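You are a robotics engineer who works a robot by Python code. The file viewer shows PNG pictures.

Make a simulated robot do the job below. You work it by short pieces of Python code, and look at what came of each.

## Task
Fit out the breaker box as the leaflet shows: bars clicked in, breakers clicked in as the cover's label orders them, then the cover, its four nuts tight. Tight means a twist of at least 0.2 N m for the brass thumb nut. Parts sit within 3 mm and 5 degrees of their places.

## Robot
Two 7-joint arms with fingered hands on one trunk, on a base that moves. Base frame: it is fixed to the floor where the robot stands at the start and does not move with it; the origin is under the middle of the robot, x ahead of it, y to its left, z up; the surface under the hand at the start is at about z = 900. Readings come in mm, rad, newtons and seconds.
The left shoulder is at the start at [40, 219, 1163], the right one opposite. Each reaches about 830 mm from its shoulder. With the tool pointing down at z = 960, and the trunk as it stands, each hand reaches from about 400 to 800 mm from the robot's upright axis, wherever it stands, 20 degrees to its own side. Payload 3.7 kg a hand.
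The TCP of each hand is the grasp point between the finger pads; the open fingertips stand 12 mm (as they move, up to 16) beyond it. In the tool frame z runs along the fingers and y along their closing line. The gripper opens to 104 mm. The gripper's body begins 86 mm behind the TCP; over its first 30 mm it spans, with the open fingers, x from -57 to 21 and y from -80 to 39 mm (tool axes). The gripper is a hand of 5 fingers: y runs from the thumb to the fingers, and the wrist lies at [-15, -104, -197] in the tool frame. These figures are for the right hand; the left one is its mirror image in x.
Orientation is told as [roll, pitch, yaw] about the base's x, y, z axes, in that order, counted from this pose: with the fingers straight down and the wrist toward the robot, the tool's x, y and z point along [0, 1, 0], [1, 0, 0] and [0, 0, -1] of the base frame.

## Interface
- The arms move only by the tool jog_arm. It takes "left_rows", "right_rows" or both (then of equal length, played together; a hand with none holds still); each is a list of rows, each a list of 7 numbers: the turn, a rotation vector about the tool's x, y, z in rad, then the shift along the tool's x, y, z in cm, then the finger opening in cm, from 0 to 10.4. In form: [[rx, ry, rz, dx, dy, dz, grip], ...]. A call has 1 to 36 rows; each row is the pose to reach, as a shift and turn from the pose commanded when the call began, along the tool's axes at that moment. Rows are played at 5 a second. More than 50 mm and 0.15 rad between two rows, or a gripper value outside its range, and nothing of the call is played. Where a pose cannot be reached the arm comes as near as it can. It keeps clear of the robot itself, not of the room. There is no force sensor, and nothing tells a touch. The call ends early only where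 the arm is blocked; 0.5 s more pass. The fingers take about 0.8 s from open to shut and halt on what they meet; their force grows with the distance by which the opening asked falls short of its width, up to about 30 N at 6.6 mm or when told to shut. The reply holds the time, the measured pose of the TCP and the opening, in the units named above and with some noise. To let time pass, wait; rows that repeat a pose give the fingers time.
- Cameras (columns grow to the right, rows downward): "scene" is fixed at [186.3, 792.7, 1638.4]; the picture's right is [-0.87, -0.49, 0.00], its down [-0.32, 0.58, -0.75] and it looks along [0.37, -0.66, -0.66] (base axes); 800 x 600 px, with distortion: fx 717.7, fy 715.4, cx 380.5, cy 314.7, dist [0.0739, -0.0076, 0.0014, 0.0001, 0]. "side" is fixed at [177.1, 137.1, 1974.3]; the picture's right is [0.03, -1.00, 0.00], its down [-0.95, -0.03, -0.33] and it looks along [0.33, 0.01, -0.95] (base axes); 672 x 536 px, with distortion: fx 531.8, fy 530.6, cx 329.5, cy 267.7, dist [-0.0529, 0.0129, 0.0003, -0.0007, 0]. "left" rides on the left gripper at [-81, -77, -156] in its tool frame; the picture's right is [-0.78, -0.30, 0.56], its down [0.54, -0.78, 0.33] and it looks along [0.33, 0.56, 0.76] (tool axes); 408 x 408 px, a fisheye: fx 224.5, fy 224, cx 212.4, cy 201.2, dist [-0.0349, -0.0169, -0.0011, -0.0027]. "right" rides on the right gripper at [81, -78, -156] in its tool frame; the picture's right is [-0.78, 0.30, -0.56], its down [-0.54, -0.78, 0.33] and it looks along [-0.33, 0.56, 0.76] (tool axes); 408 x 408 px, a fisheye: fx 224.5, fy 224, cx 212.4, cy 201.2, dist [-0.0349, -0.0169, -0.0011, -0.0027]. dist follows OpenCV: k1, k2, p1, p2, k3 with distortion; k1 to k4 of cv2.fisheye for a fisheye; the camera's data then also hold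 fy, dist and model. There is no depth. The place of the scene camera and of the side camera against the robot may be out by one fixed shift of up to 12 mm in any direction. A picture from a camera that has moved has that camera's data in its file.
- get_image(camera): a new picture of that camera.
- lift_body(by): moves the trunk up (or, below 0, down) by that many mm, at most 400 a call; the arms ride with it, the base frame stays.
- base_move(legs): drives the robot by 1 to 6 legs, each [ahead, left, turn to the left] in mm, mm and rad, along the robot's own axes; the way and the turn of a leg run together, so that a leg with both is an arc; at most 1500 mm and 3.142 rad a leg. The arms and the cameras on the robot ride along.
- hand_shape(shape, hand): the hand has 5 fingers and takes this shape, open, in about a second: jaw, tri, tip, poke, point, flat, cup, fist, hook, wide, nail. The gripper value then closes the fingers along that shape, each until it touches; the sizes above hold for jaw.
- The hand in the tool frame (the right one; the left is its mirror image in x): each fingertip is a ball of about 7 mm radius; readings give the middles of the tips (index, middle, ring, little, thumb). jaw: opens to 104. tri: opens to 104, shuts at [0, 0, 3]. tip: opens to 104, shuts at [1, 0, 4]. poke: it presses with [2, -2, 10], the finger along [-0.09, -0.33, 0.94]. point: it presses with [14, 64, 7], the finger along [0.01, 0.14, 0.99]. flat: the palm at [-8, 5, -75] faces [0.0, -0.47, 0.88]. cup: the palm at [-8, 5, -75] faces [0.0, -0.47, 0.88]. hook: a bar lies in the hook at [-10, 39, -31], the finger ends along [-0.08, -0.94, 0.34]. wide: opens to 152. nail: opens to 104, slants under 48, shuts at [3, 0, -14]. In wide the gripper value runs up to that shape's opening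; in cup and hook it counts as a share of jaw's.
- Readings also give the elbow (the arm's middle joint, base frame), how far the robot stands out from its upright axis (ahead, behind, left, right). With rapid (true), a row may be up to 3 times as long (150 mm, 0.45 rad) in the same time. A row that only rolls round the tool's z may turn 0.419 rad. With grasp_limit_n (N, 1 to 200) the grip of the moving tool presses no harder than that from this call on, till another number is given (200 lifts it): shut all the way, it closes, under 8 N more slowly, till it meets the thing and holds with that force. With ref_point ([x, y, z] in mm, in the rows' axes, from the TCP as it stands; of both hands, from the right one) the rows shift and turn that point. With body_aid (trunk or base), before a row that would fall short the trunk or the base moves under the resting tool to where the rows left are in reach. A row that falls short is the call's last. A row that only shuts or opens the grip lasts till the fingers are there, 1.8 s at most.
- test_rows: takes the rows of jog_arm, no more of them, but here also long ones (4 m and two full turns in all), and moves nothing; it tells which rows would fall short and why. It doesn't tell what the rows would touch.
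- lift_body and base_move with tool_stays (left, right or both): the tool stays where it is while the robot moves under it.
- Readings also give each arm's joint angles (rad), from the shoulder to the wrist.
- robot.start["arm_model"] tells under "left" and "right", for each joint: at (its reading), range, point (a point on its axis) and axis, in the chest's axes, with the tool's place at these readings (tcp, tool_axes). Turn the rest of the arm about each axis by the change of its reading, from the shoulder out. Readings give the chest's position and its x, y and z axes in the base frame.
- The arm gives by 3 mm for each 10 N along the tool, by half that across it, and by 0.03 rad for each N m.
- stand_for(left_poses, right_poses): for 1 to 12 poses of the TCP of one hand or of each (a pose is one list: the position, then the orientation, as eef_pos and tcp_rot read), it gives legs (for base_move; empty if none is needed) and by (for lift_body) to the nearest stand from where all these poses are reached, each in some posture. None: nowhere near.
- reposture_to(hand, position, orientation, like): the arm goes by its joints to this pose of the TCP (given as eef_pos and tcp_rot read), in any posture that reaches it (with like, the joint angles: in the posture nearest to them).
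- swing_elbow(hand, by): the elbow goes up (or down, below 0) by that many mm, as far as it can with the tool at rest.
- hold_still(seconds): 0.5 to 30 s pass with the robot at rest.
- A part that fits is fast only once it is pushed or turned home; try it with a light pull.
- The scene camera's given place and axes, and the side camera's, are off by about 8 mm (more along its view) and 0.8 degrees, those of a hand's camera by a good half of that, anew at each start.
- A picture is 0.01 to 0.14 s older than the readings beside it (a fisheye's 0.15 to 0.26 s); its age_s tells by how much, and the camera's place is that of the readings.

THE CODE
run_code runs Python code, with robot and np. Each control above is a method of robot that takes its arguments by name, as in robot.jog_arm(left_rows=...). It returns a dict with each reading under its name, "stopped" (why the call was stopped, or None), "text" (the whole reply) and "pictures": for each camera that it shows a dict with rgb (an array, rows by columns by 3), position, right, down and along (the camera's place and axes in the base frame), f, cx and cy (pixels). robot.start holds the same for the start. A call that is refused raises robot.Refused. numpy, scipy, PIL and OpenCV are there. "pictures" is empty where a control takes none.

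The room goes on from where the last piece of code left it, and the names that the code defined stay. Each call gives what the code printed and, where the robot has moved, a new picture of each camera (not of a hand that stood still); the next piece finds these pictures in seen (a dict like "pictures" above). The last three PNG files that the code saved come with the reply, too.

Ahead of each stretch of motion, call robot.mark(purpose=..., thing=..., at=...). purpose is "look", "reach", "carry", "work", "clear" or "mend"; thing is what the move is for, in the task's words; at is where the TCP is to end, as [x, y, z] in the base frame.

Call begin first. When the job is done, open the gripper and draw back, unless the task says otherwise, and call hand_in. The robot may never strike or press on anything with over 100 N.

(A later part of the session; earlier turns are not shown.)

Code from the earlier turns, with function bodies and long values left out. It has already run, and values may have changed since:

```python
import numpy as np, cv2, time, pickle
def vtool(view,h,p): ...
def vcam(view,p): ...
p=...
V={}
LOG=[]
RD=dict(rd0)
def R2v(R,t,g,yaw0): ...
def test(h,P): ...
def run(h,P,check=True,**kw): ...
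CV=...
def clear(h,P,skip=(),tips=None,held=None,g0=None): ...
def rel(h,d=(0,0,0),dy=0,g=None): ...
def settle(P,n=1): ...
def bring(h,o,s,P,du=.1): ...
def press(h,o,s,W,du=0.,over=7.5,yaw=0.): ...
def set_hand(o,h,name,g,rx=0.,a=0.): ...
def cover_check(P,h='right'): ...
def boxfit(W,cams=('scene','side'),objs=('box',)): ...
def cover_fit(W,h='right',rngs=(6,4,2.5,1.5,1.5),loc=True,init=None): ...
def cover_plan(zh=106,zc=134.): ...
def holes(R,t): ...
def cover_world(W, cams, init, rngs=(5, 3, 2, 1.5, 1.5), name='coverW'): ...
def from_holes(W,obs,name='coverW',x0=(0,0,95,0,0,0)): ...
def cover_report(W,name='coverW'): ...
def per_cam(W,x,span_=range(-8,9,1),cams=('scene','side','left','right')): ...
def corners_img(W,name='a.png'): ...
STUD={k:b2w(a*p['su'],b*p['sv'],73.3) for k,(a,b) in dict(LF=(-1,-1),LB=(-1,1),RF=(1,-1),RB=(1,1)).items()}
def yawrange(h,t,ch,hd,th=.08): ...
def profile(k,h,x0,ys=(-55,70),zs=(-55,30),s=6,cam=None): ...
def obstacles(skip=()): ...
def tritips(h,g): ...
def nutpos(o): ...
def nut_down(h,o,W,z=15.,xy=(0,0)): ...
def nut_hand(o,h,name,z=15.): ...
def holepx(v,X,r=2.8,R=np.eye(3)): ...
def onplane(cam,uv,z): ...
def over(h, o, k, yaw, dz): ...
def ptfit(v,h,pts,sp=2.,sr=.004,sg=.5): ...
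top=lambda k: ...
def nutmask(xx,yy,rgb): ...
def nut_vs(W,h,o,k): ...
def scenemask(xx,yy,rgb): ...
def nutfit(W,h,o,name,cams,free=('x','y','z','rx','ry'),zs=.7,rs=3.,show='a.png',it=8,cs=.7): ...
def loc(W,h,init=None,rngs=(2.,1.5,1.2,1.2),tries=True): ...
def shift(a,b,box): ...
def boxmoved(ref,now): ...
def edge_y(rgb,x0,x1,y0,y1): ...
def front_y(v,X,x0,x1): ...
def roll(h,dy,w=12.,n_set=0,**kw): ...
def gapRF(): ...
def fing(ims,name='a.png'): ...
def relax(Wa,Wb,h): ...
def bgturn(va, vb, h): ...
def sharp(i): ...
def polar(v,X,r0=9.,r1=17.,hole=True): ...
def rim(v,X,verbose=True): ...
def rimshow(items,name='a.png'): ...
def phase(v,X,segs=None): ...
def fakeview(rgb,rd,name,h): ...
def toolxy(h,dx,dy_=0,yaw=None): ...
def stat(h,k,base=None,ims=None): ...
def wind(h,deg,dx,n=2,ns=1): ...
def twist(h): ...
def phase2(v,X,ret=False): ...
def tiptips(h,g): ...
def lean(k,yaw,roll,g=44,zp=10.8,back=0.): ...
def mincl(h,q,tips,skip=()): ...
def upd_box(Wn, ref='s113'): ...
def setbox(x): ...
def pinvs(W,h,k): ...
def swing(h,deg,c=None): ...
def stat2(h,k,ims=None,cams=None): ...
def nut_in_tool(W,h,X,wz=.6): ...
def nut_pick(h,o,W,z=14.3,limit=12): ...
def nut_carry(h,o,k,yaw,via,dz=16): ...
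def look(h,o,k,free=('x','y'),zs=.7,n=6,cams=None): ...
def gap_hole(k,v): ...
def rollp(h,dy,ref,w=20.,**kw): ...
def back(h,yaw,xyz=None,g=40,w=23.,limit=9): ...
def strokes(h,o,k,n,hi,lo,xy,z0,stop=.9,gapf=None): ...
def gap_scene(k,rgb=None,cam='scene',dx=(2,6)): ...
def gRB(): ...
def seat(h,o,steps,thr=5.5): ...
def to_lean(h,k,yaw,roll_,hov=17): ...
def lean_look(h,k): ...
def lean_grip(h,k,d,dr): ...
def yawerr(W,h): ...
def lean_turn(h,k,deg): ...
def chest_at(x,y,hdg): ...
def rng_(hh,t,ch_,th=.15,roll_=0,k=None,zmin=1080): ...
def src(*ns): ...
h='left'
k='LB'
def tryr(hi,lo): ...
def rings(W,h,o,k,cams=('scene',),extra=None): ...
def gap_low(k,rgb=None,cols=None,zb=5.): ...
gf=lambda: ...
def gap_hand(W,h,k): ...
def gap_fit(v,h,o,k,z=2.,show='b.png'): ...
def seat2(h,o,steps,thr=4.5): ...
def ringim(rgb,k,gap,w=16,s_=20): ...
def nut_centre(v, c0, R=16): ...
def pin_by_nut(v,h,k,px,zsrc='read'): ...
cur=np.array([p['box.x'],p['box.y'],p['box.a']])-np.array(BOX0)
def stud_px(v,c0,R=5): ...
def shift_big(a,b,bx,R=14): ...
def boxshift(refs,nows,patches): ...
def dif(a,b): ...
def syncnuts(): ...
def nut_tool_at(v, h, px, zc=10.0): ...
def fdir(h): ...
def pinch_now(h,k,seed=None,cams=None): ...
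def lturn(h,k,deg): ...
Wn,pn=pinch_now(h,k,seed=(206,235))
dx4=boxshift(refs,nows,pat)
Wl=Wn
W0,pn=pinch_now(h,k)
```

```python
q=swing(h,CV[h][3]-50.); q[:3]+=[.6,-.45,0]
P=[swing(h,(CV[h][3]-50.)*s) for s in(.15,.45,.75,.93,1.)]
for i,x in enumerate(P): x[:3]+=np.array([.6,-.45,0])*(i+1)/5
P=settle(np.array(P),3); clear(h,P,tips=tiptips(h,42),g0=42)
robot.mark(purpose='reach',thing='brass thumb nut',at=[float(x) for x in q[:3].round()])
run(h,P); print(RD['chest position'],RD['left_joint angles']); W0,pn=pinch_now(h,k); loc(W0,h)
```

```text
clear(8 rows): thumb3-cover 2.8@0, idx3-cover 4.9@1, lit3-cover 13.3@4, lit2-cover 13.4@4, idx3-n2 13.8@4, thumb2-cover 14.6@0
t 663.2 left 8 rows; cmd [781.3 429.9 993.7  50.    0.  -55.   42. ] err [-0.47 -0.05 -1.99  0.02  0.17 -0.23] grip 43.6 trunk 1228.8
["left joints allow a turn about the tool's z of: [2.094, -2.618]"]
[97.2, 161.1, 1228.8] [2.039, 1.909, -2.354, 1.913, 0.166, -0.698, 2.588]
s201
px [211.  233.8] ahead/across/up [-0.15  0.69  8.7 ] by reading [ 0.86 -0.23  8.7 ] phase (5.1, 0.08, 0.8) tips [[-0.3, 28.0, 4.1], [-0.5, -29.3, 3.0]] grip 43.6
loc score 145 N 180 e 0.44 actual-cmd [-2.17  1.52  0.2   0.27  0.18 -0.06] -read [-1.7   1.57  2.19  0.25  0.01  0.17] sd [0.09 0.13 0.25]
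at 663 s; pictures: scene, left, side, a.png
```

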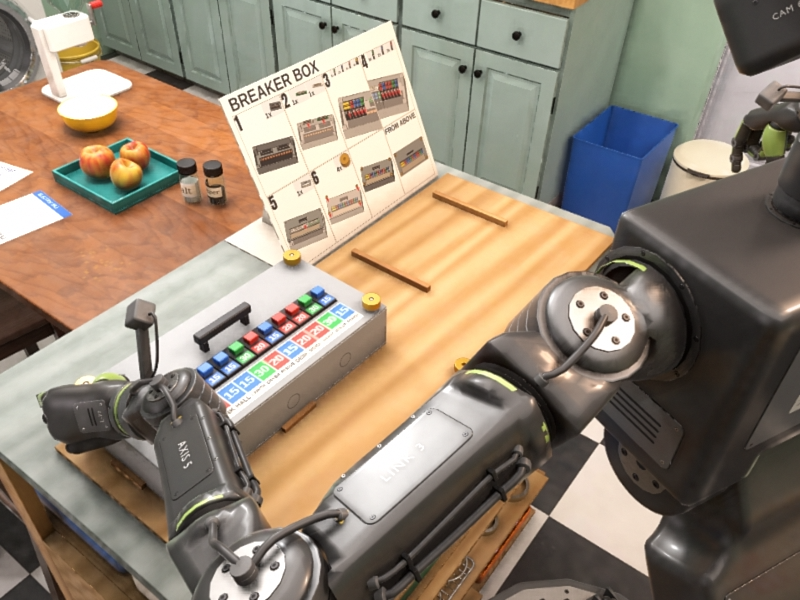

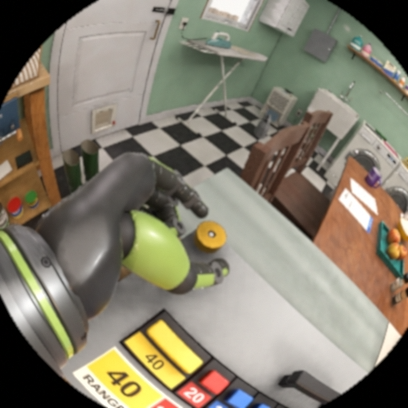

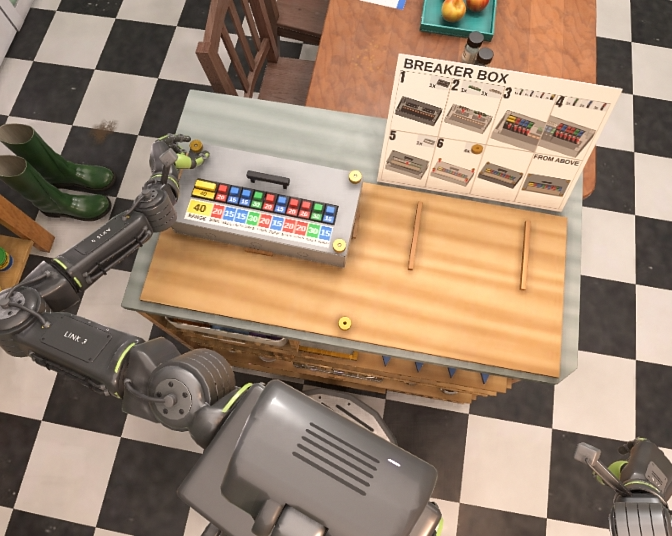

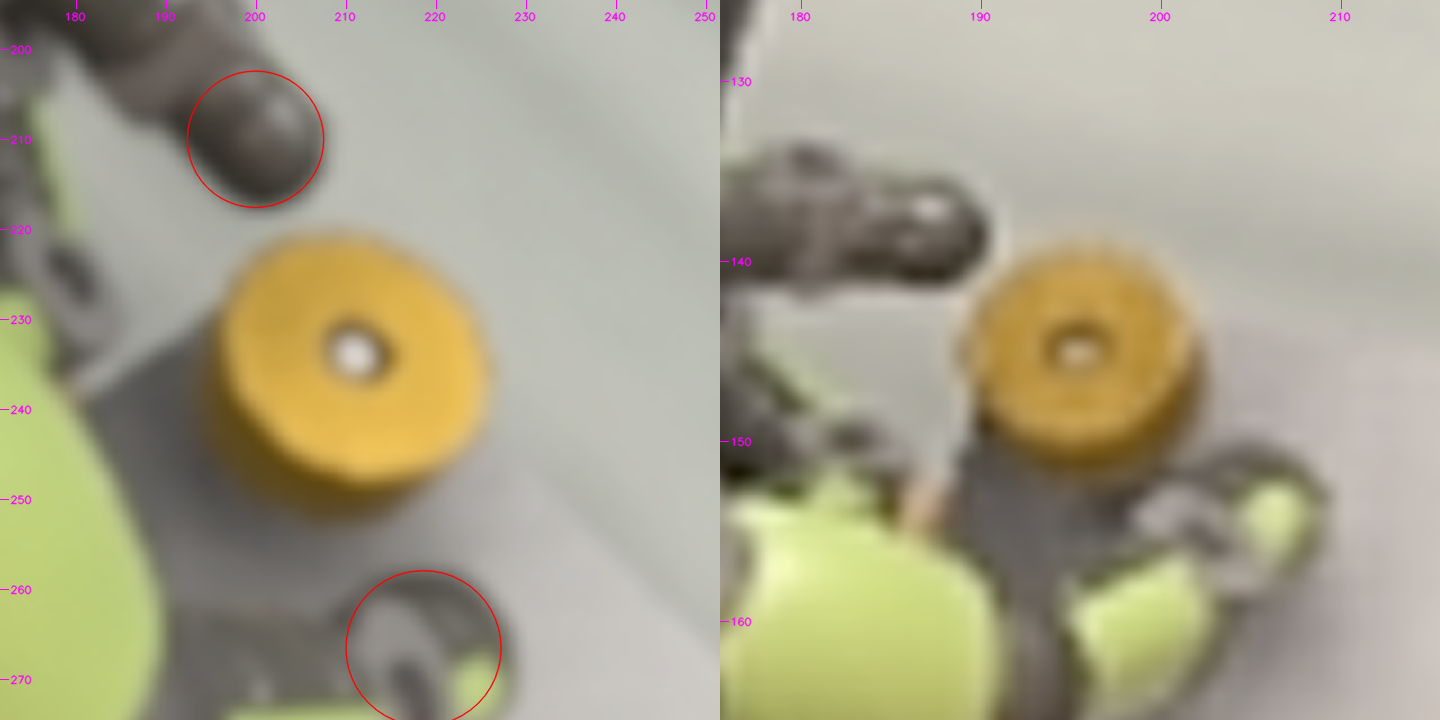

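```python
y0=yawerr(W0,h)
robot.mark(purpose='work',thing='brass thumb nut',at=[float(x) for x in CV[h][:3].round()])
s_=rel(h,g=0); run(h,[s_],check=False,grasp_limit_n=21); Wa,pn=pinch_now(h,k); bgturn(Wa[h],W0[h],h); print(RD['chest position'])
```

```text
t 665.2 left 1 rows; cmd [781.3 429.9 993.7  50.    0.  -55.    0. ] err [ 1.63 -1.15 -1.79  0.02  0.17 -0.18] grip 18.2 trunk 1228.8
["left joints allow a turn about the tool's z of: [2.094, -2.618]"]
s202
px [211.  234.4] ahead/across/up [-0.06  1.17  8.9 ] by reading [3.17 0.28 8.9 ] phase (2.1, 0.13, 1.1) tips [[-1.2, 12.1, 2.8], [-0.6, -15.3, 2.0]] grip 18.2
tracked 377 (far 336), med res 0.17 px: loaded - free: shift [ 0.94  0.16 -0.64] turn deg [-0.03  0.05  0.09] -> 0.05 Nm
[97.6, 161.4, 1228.8]
at 665 s; pictures: scene, left, side, a.png
```

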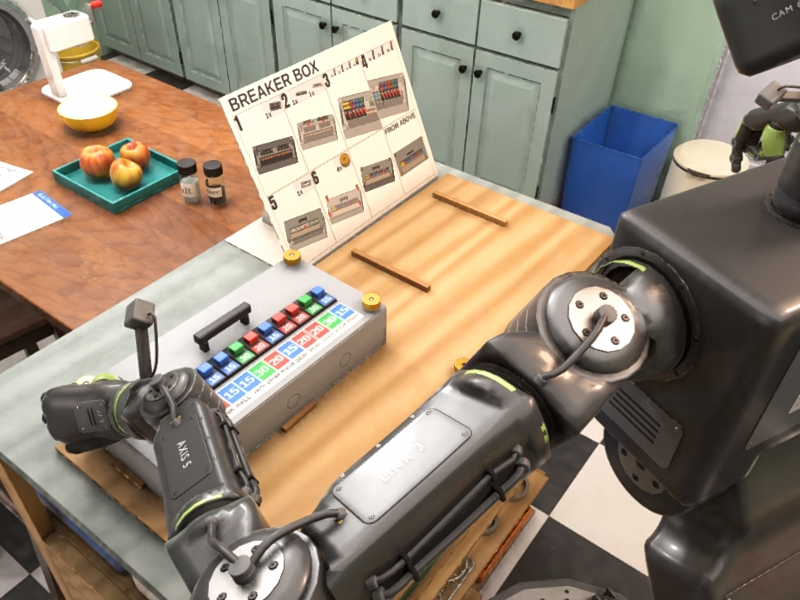

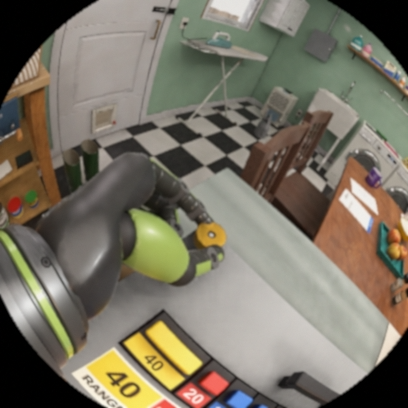

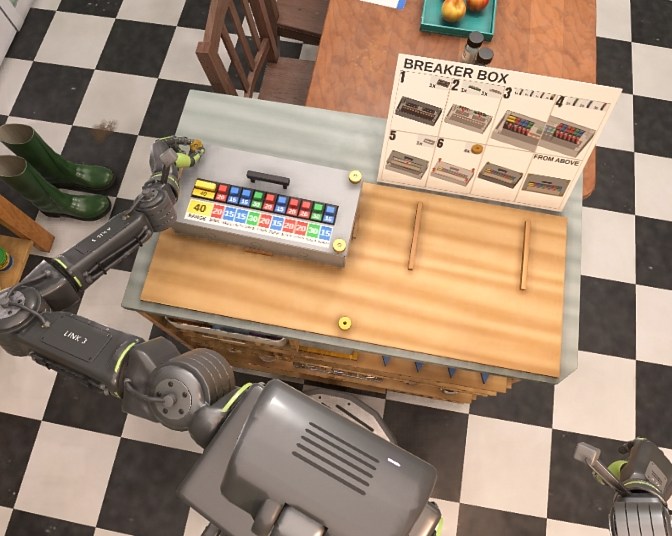

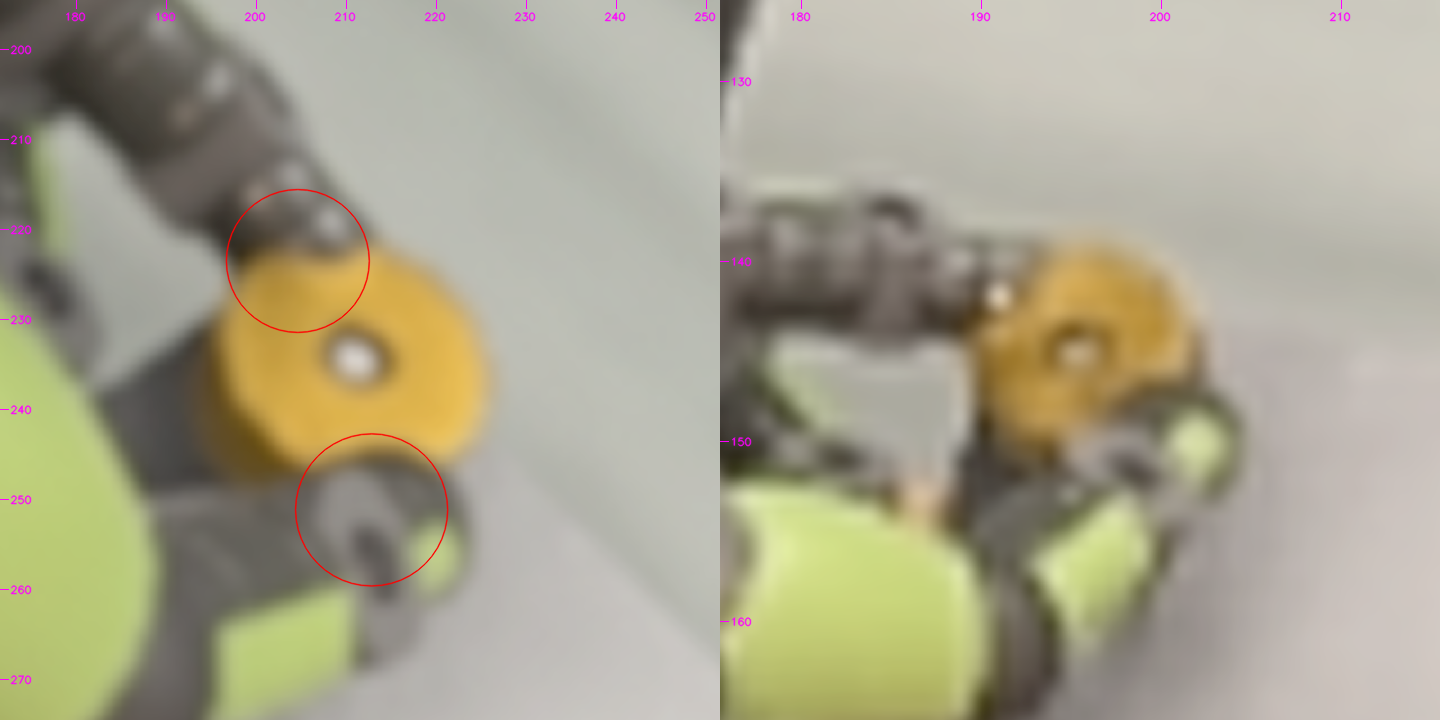

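```python
def lturn(h,k,deg,backw=0.):
    n=int(np.ceil(deg/5)); P=[swing(h,deg*(i+1)/n) for i in range(n)]; f,_=fdir(h)
    for i,x in enumerate(P): x[:3]-=f*backw*(i+1)/n
    run(h,P+[P[-1]]*2)
    W,pn=pinch_now(h,k); loc(W,h); print('give %.2f deg -> %.2f Nm'%(yawerr(W,h)-y0,np.radians(yawerr(W,h)-y0)/.03),RD['chest position']); return W
Wb=lturn(h,k,9,.4)
```

```text
t 666.2 left 4 rows; cmd [781.4 430.4 993.7  41.    0.  -55.    0. ] err [ 1.42 -0.85 -0.39  0.42  0.17 -0.18] grip 16.1 trunk 1228.8
["left joints allow a turn about the tool's z of: [1.745, -2.793]"]
s203
px [211.6 235.1] ahead/across/up [-1.07  1.15 10.3 ] by reading [ 2.34  0.77 10.3 ] phase (28.7, 0.09, 2.2) tips [[-1.6, 11.4, 3.4], [-1.7, -15.4, 1.7]] grip 16.1
loc score 152 N 203 e 0.59 actual-cmd [-0.18  3.15 -0.42  0.7  -0.04 -0.07] -read [-1.61  4.   -0.03  0.27 -0.21  0.1 ] sd [0.11 0.16 0.3 ]
give 0.43 deg -> 0.25 Nm [97.5, 161.3, 1228.8]
at 666 s; pictures: scene, left, side, a.png
```

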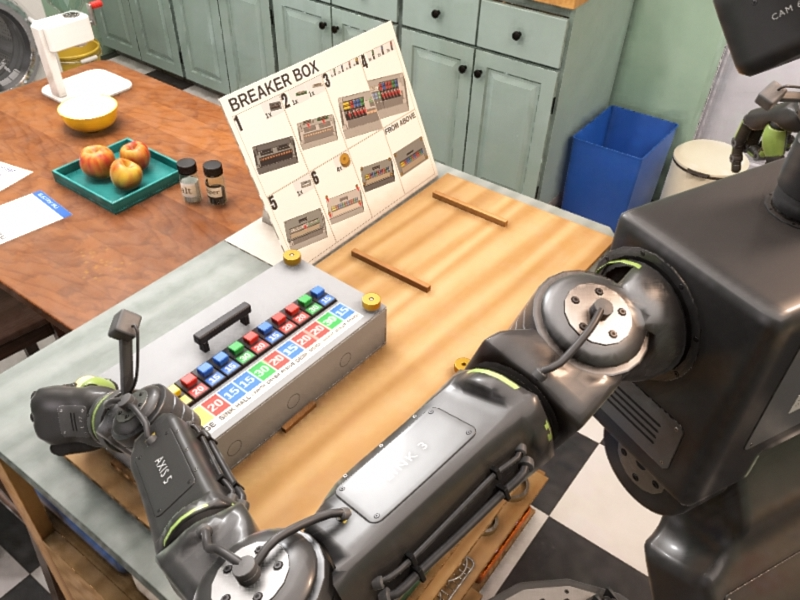

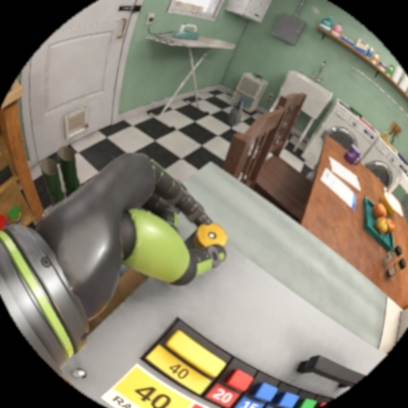

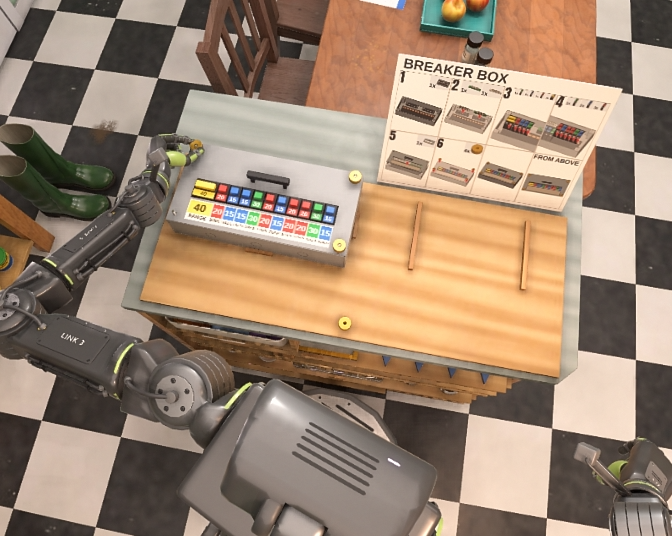

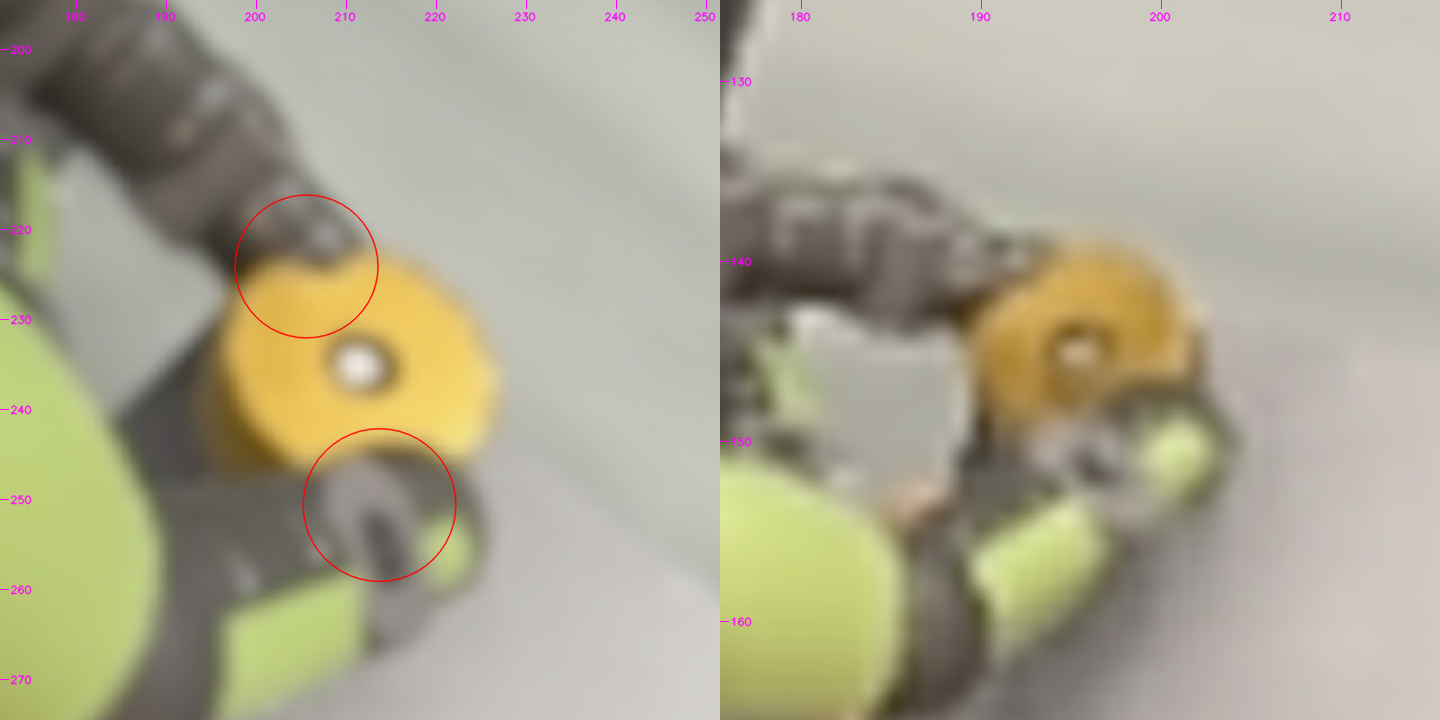

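```python
Wb=lturn(h,k,6,.3)
```

```text
t 667.7 left 4 rows; cmd [781.5 430.8 993.7  35.    0.  -55.    0. ] err [ 1.33 -1.2  -0.39  0.35 -0.06 -0.18] grip 16.1 trunk 1229.0
["left joints allow a turn about the tool's z of: [1.396, -2.967]"]
s204
px [211.6 235.1] ahead/across/up [-1.11  1.12 10.3 ] by reading [ 2.18  0.7  10.3 ] phase (24.0, 0.07, 2.4) tips [[-1.6, 11.4, 3.4], [-1.7, -15.4, 1.7]] grip 16.1
loc score 172 N 204 e 0.36 actual-cmd [-0.77  0.03  0.6   0.71 -0.06  0.16] -read [-2.1   1.23  0.99  0.36  0.    0.33] sd [0.11 0.18 0.33]
give 0.44 deg -> 0.26 Nm [97.5, 160.9, 1229.0]
at 668 s; pictures: scene, left, side, a.png
```

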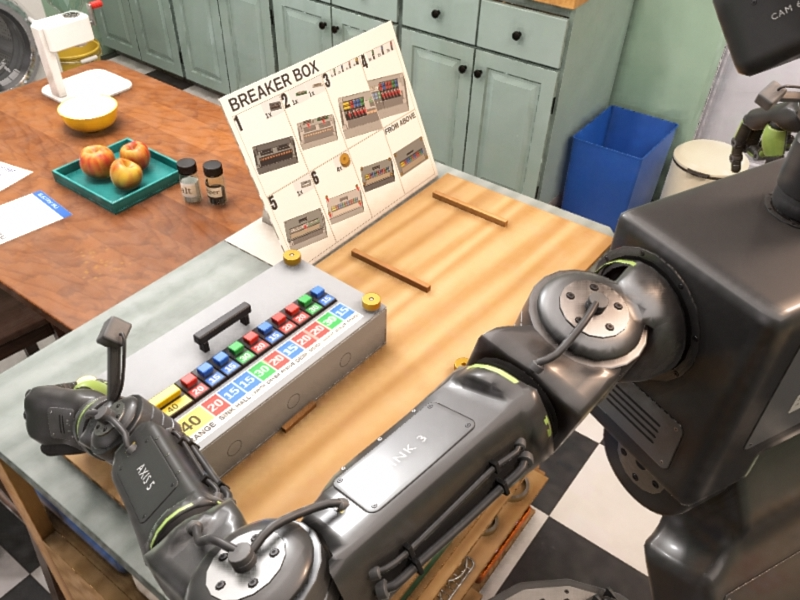

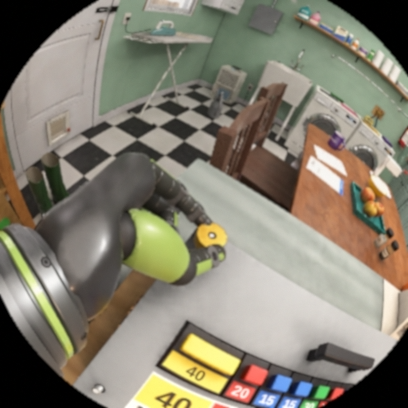

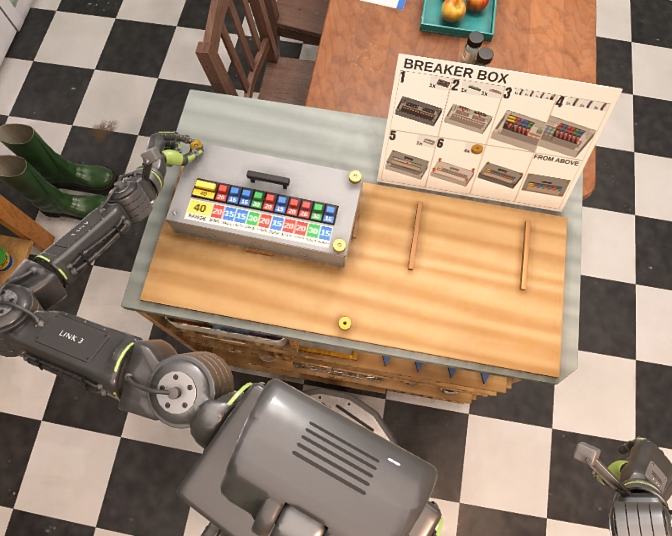

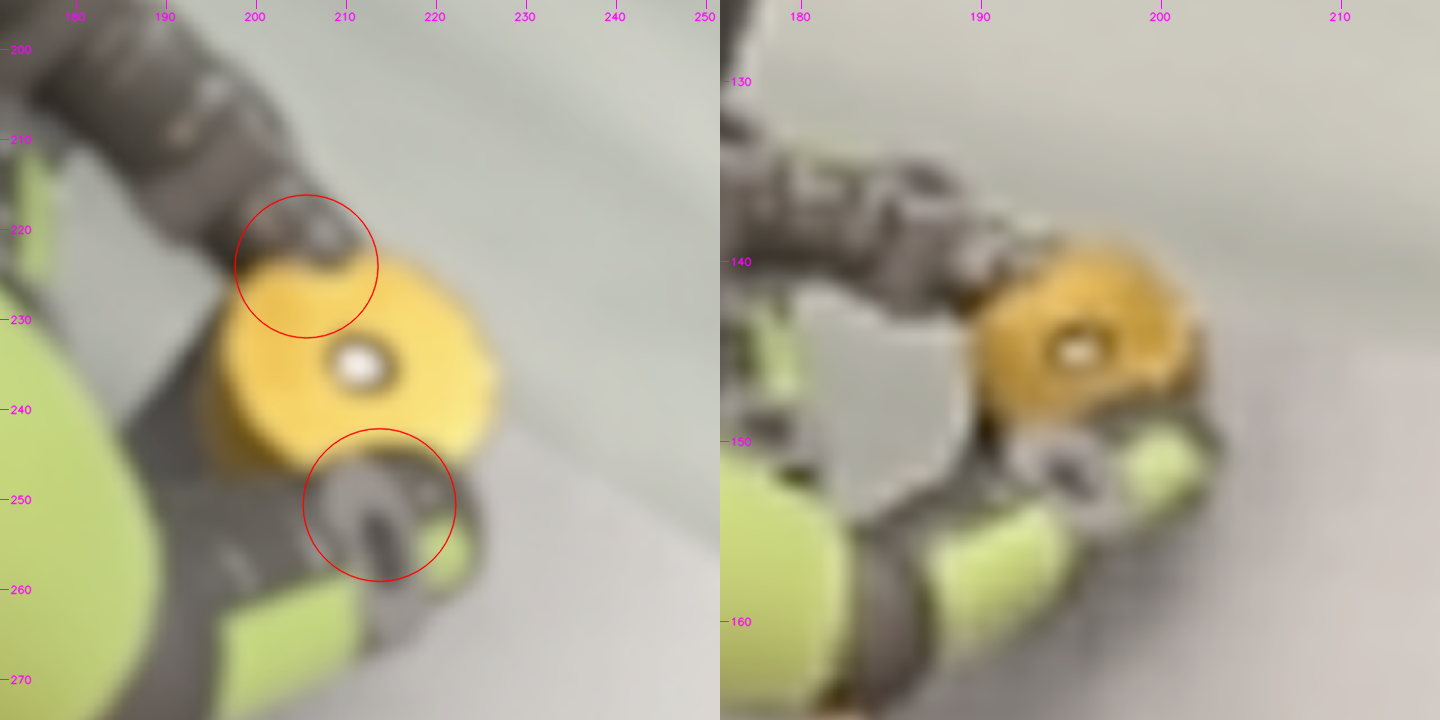

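```python
def lturn(h,k,deg,backw=0.,step=5.):
    n=int(np.ceil(deg/step)); P=[swing(h,deg*(i+1)/n) for i in range(n)]; f,_=fdir(h)
    for i,x in enumerate(P): x[:3]-=f*backw*(i+1)/n
    run(h,P+[P[-1]]*2)
    W,pn=pinch_now(h,k); loc(W,h); print('give %.2f deg -> %.2f Nm'%(yawerr(W,h)-y0,np.radians(yawerr(W,h)-y0)/.03),RD['chest position'],RD[h+'_joint angles']); return W
Wb=lturn(h,k,9.3,.2,step=2.5)
```

```text
t 669.0 left 6 rows; cmd [781.8 431.1 993.7  25.7   0.  -55.    0. ] err [ 1.46 -1.69 -0.09  0.71  0.06 -0.06] grip 16.1 trunk 1229.0
["left joints allow a turn about the tool's z of: [1.745, 0.0]"]
s205
px [211.3 235.1] ahead/across/up [-0.96  1.   10.59] by reading [ 2.35  0.93 10.59] phase (14.9, 0.13, 1.2) tips [[-1.6, 11.4, 3.4], [-1.7, -15.4, 1.7]] grip 16.1
loc score 211 N 292 e 0.55 actual-cmd [ 0.27  1.72 -0.28  1.15 -0.19 -0.09] -read [-1.2   3.42 -0.19  0.44 -0.25 -0.03] sd [0.09 0.11 0.25]
give 0.88 deg -> 0.51 Nm [97.9, 161.0, 1229.0] [1.524, 1.838, -1.983, 1.658, 0.496, -0.035, 2.236]
at 669 s; pictures: scene, left, side, a.png
```

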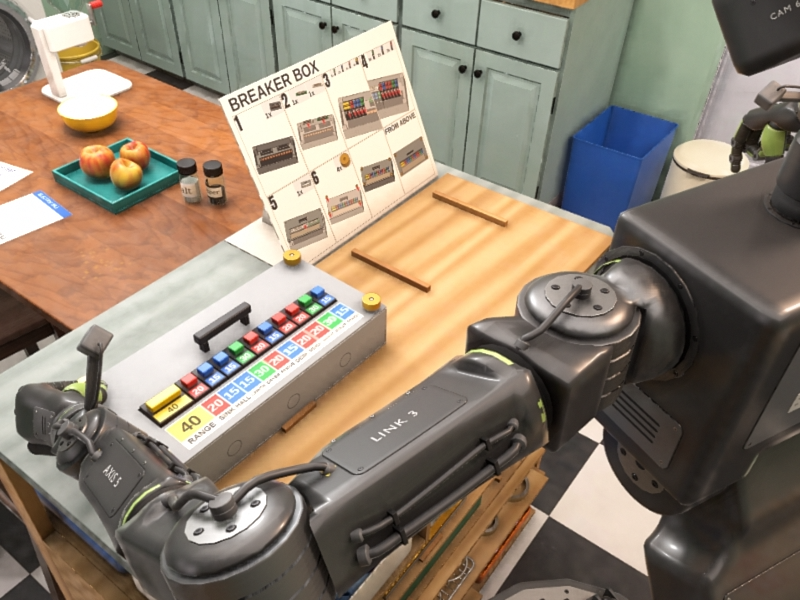

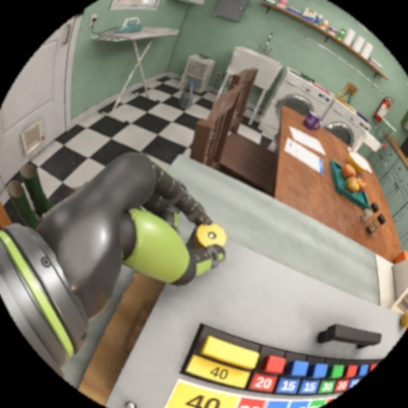

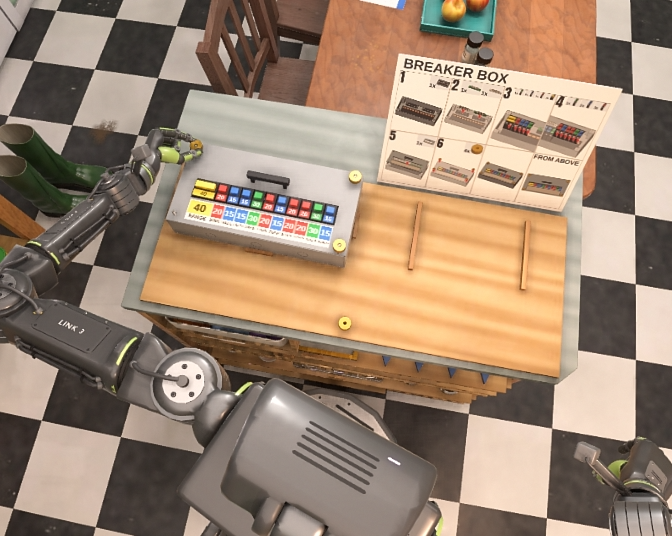

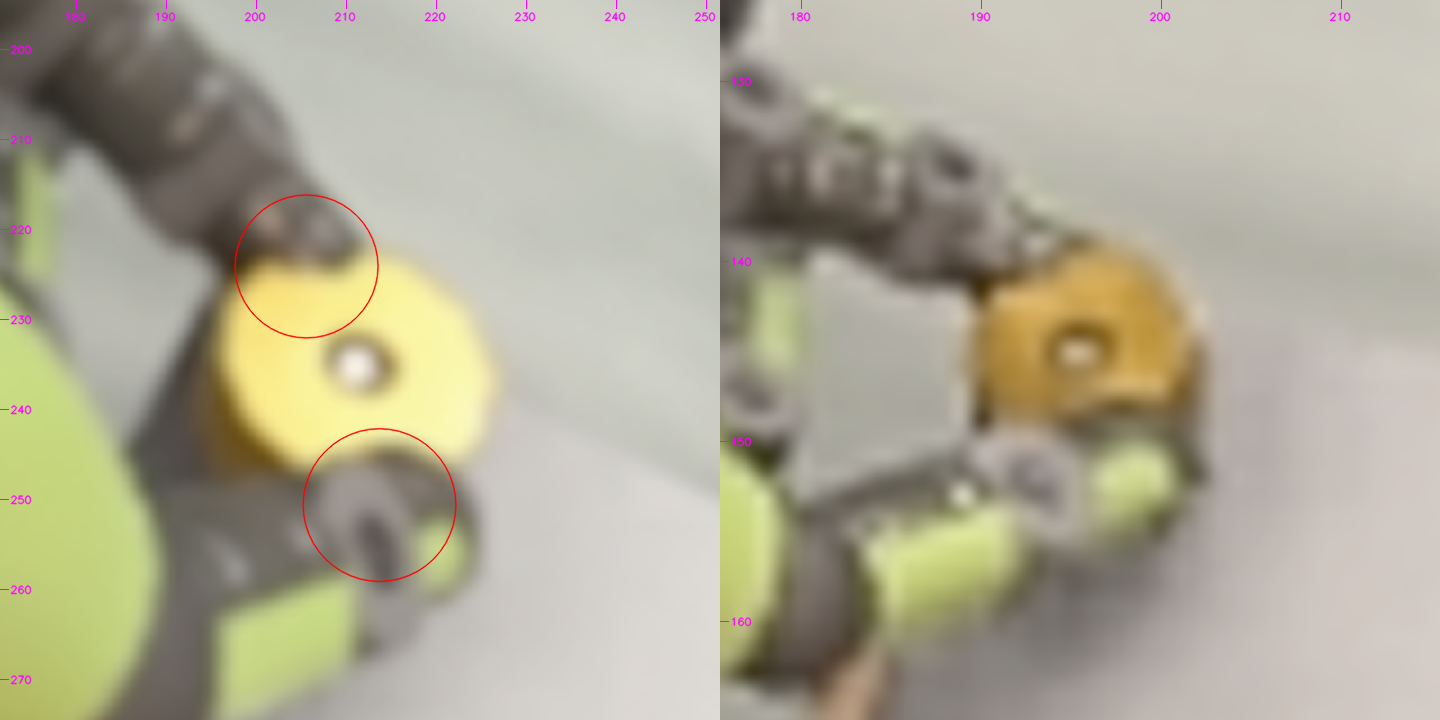

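```python
bgturn(Wb[h],V['s200left'],h)
print(test(h,np.array([swing(h,a) for a in np.arange(2.5,36,2.5)])))
Wb=lturn(h,k,8,.2,step=2.7)
```

```text
tracked 485 (far 391), med res 0.23 px: loaded - free: shift [ 0.54 -0.5  -0.78] turn deg [0.14 0.11 0.62] -> 0.36 Nm
every row is in reach
t 670.1 left 5 rows; cmd [782.2 431.3 993.7  17.7   0.  -55.    0. ] err [ 0.33 -2.12 -0.79  0.69 -0.17 -0.23] grip 16.0 trunk 1229.0
["left joints allow a turn about the tool's z of: [1.396, -0.175]"]
s206
px [211.3 235.3] ahead/across/up [-0.56  1.51  9.9 ] by reading [2.07 0.01 9.9 ] phase (11.7, 0.1, 1.3) tips [[-1.6, 11.4, 3.4], [-1.3, -16.9, 2.5]] grip 16.0
loc score 274 N 371 e 0.53 actual-cmd [ 0.88  1.35 -0.32  0.82 -0.29 -0.3 ] -read [ 0.55  3.47  0.47  0.13 -0.12 -0.07] sd [0.08 0.09 0.18]
give 0.55 deg -> 0.32 Nm [97.9, 160.7, 1229.0] [1.169, 1.782, -1.731, 1.534, 0.442, 0.208, 2.311]
at 670 s; pictures: scene, left, side, a.png
```

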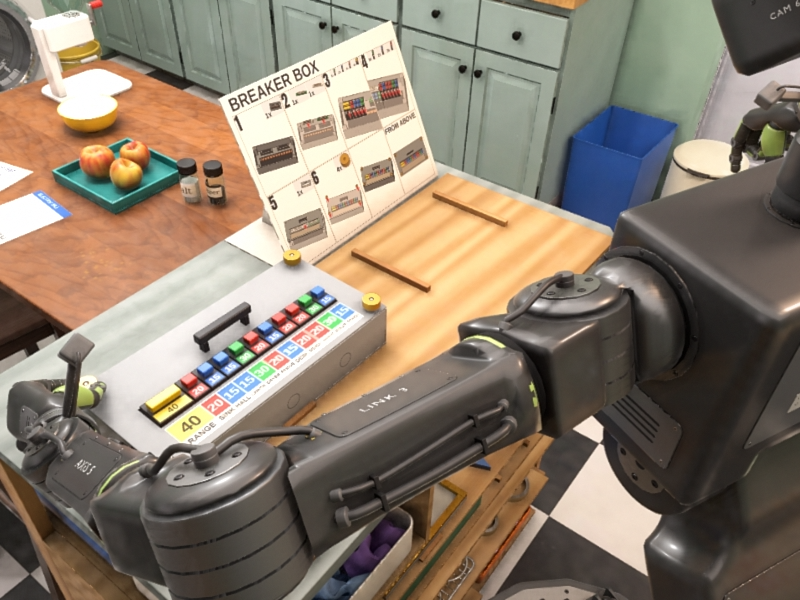

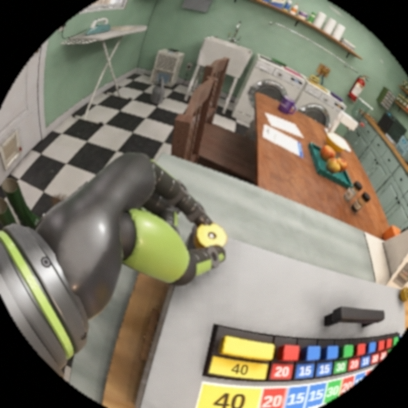

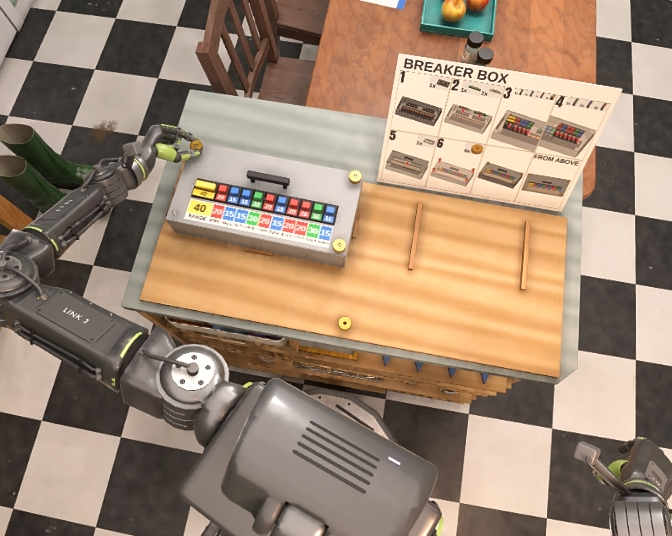

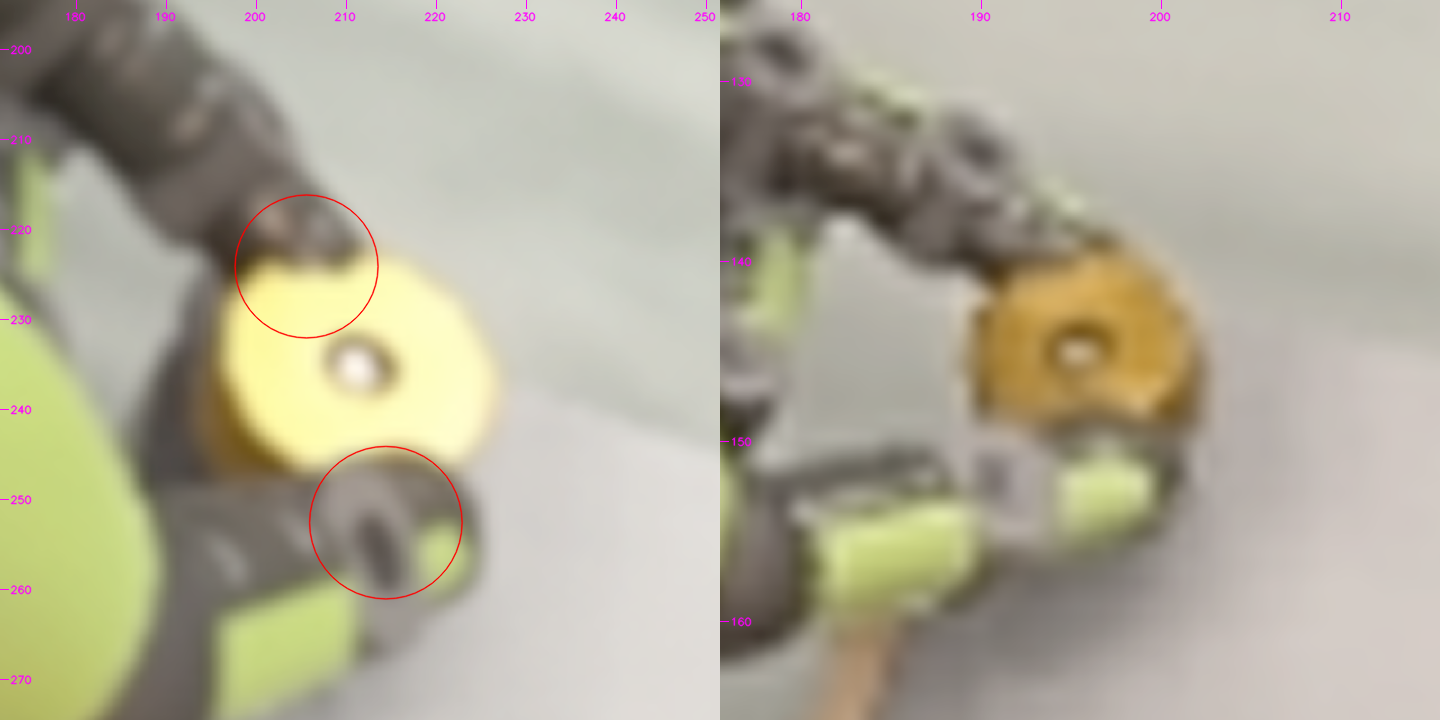

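```python
Wb=lturn(h,k,5,.3,step=2.5)
```

```text
t 671.0 left 4 rows; cmd [782.3 431.6 993.7  12.7   0.  -55.    0. ] err [ 0.35 -2.51 -0.89  0.76  0.   -0.35] grip 16.1 trunk 1229.0
["left joints allow a turn about the tool's z of: [1.222, 0.0]"]
s207
px [211.7 235.1] ahead/across/up [-0.91  1.44  9.81] by reading [2.15 0.1  9.81] phase (9.7, 0.09, 1.2) tips [[-1.6, 11.4, 3.4], [-1.3, -16.9, 2.5]] grip 16.1
loc score 205 N 282 e 0.55 actual-cmd [ 0.81  1.22 -0.06  1.1  -0.39 -0.14] -read [ 0.46  3.73  0.83  0.34 -0.39  0.2 ] sd [0.09 0.12 0.19]
give 0.83 deg -> 0.48 Nm [98.0, 160.5, 1229.0] [1.068, 1.754, -1.653, 1.452, 0.347, 0.339, 2.391]
at 671 s; pictures: scene, left, side, a.png
```

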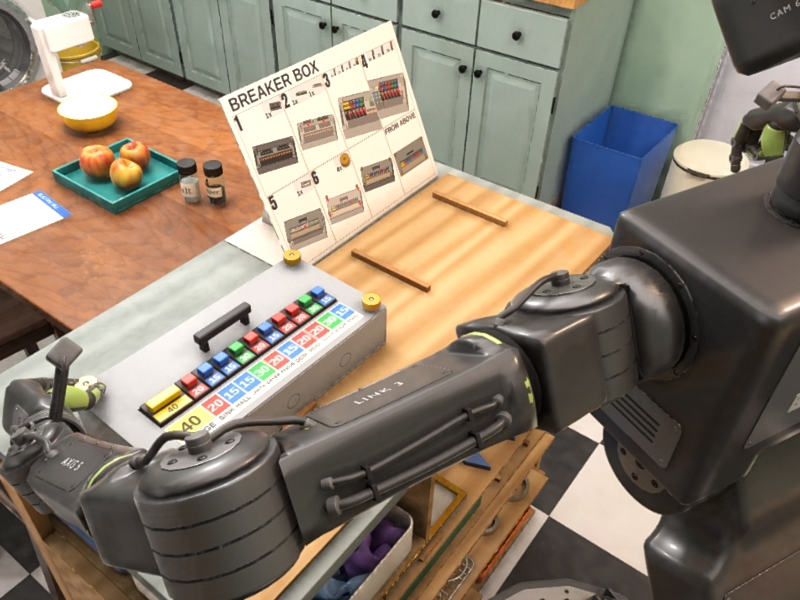

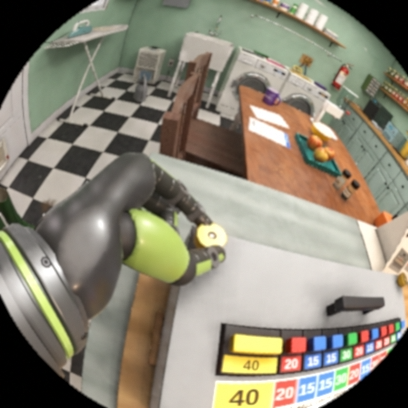

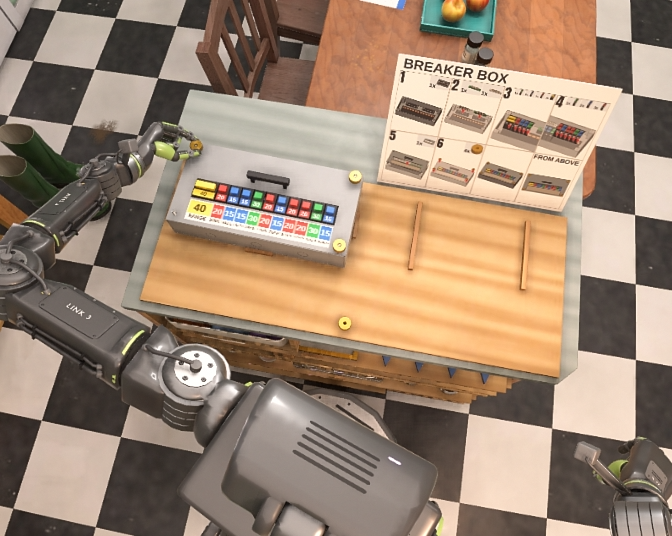

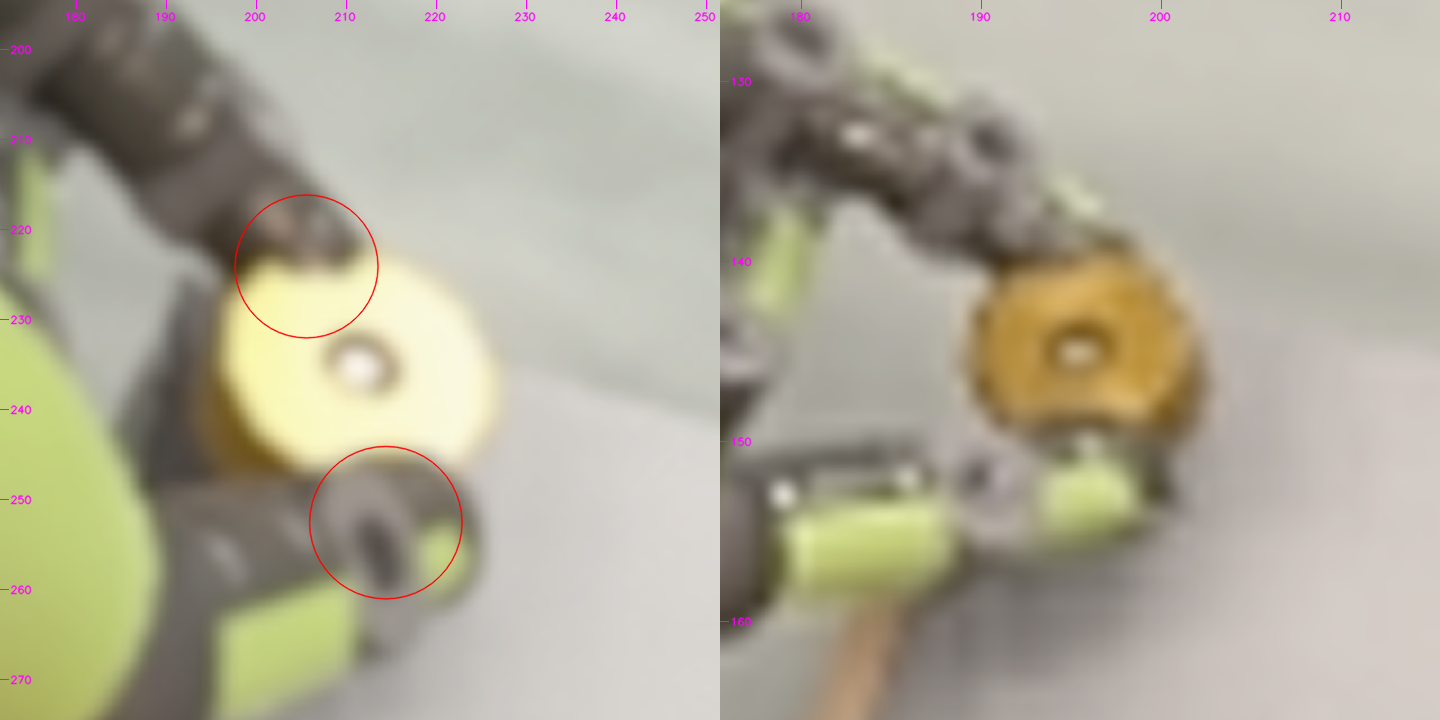

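```python
Wl=Wb
robot.mark(purpose='clear',thing='brass thumb nut',at=[float(x) for x in CV[h][:3].round()])
run(h,[rel(h,g=42),rel(h,g=42)]); print(RD['chest position'],RD['left_joint angles'])
W0,pn=pinch_now(h,k); loc(W0,h); relax(Wl,W0,h); tq=bgturn(Wl[h],W0[h],h)
```

```text
t 672.4 left 2 rows; cmd [782.3 431.6 993.7  12.7   0.  -55.   42. ] err [ 0.25 -1.11  0.71  0.02  0.   -0.12] grip 44.3 trunk 1229.0
["left joints allow a turn about the tool's z of: [1.222, 0.0]"]
[97.1, 161.0, 1229.0] [1.061, 1.752, -1.651, 1.443, 0.337, 0.356, 2.396]
s208
px [212.2 233.2] ahead/across/up [-2.82 -1.21 11.4 ] by reading [ 0.75  0.27 11.4 ] phase (8.7, 0.15, 0.5) tips [[-0.1, 27.7, 3.4], [-0.5, -30.5, 2.7]] grip 44.3
loc score 207 N 289 e 0.56 actual-cmd [-1.39  2.15  0.08  0.43 -0.34 -0.04] -read [-1.64  3.26 -0.63  0.41 -0.34  0.07] sd [0.09 0.11 0.18]
loaded - free: shift [ 2.2  -0.93 -0.14] turn deg [-0.09 -0.07  0.68] -> torque about z 0.39 Nm
tracked 514 (far 380), med res 0.31 px: loaded - free: shift [ 2.29 -0.74  0.03] turn deg [-0.03  0.01  0.69] -> 0.40 Nm
at 673 s; pictures: scene, left, side, a.png
```

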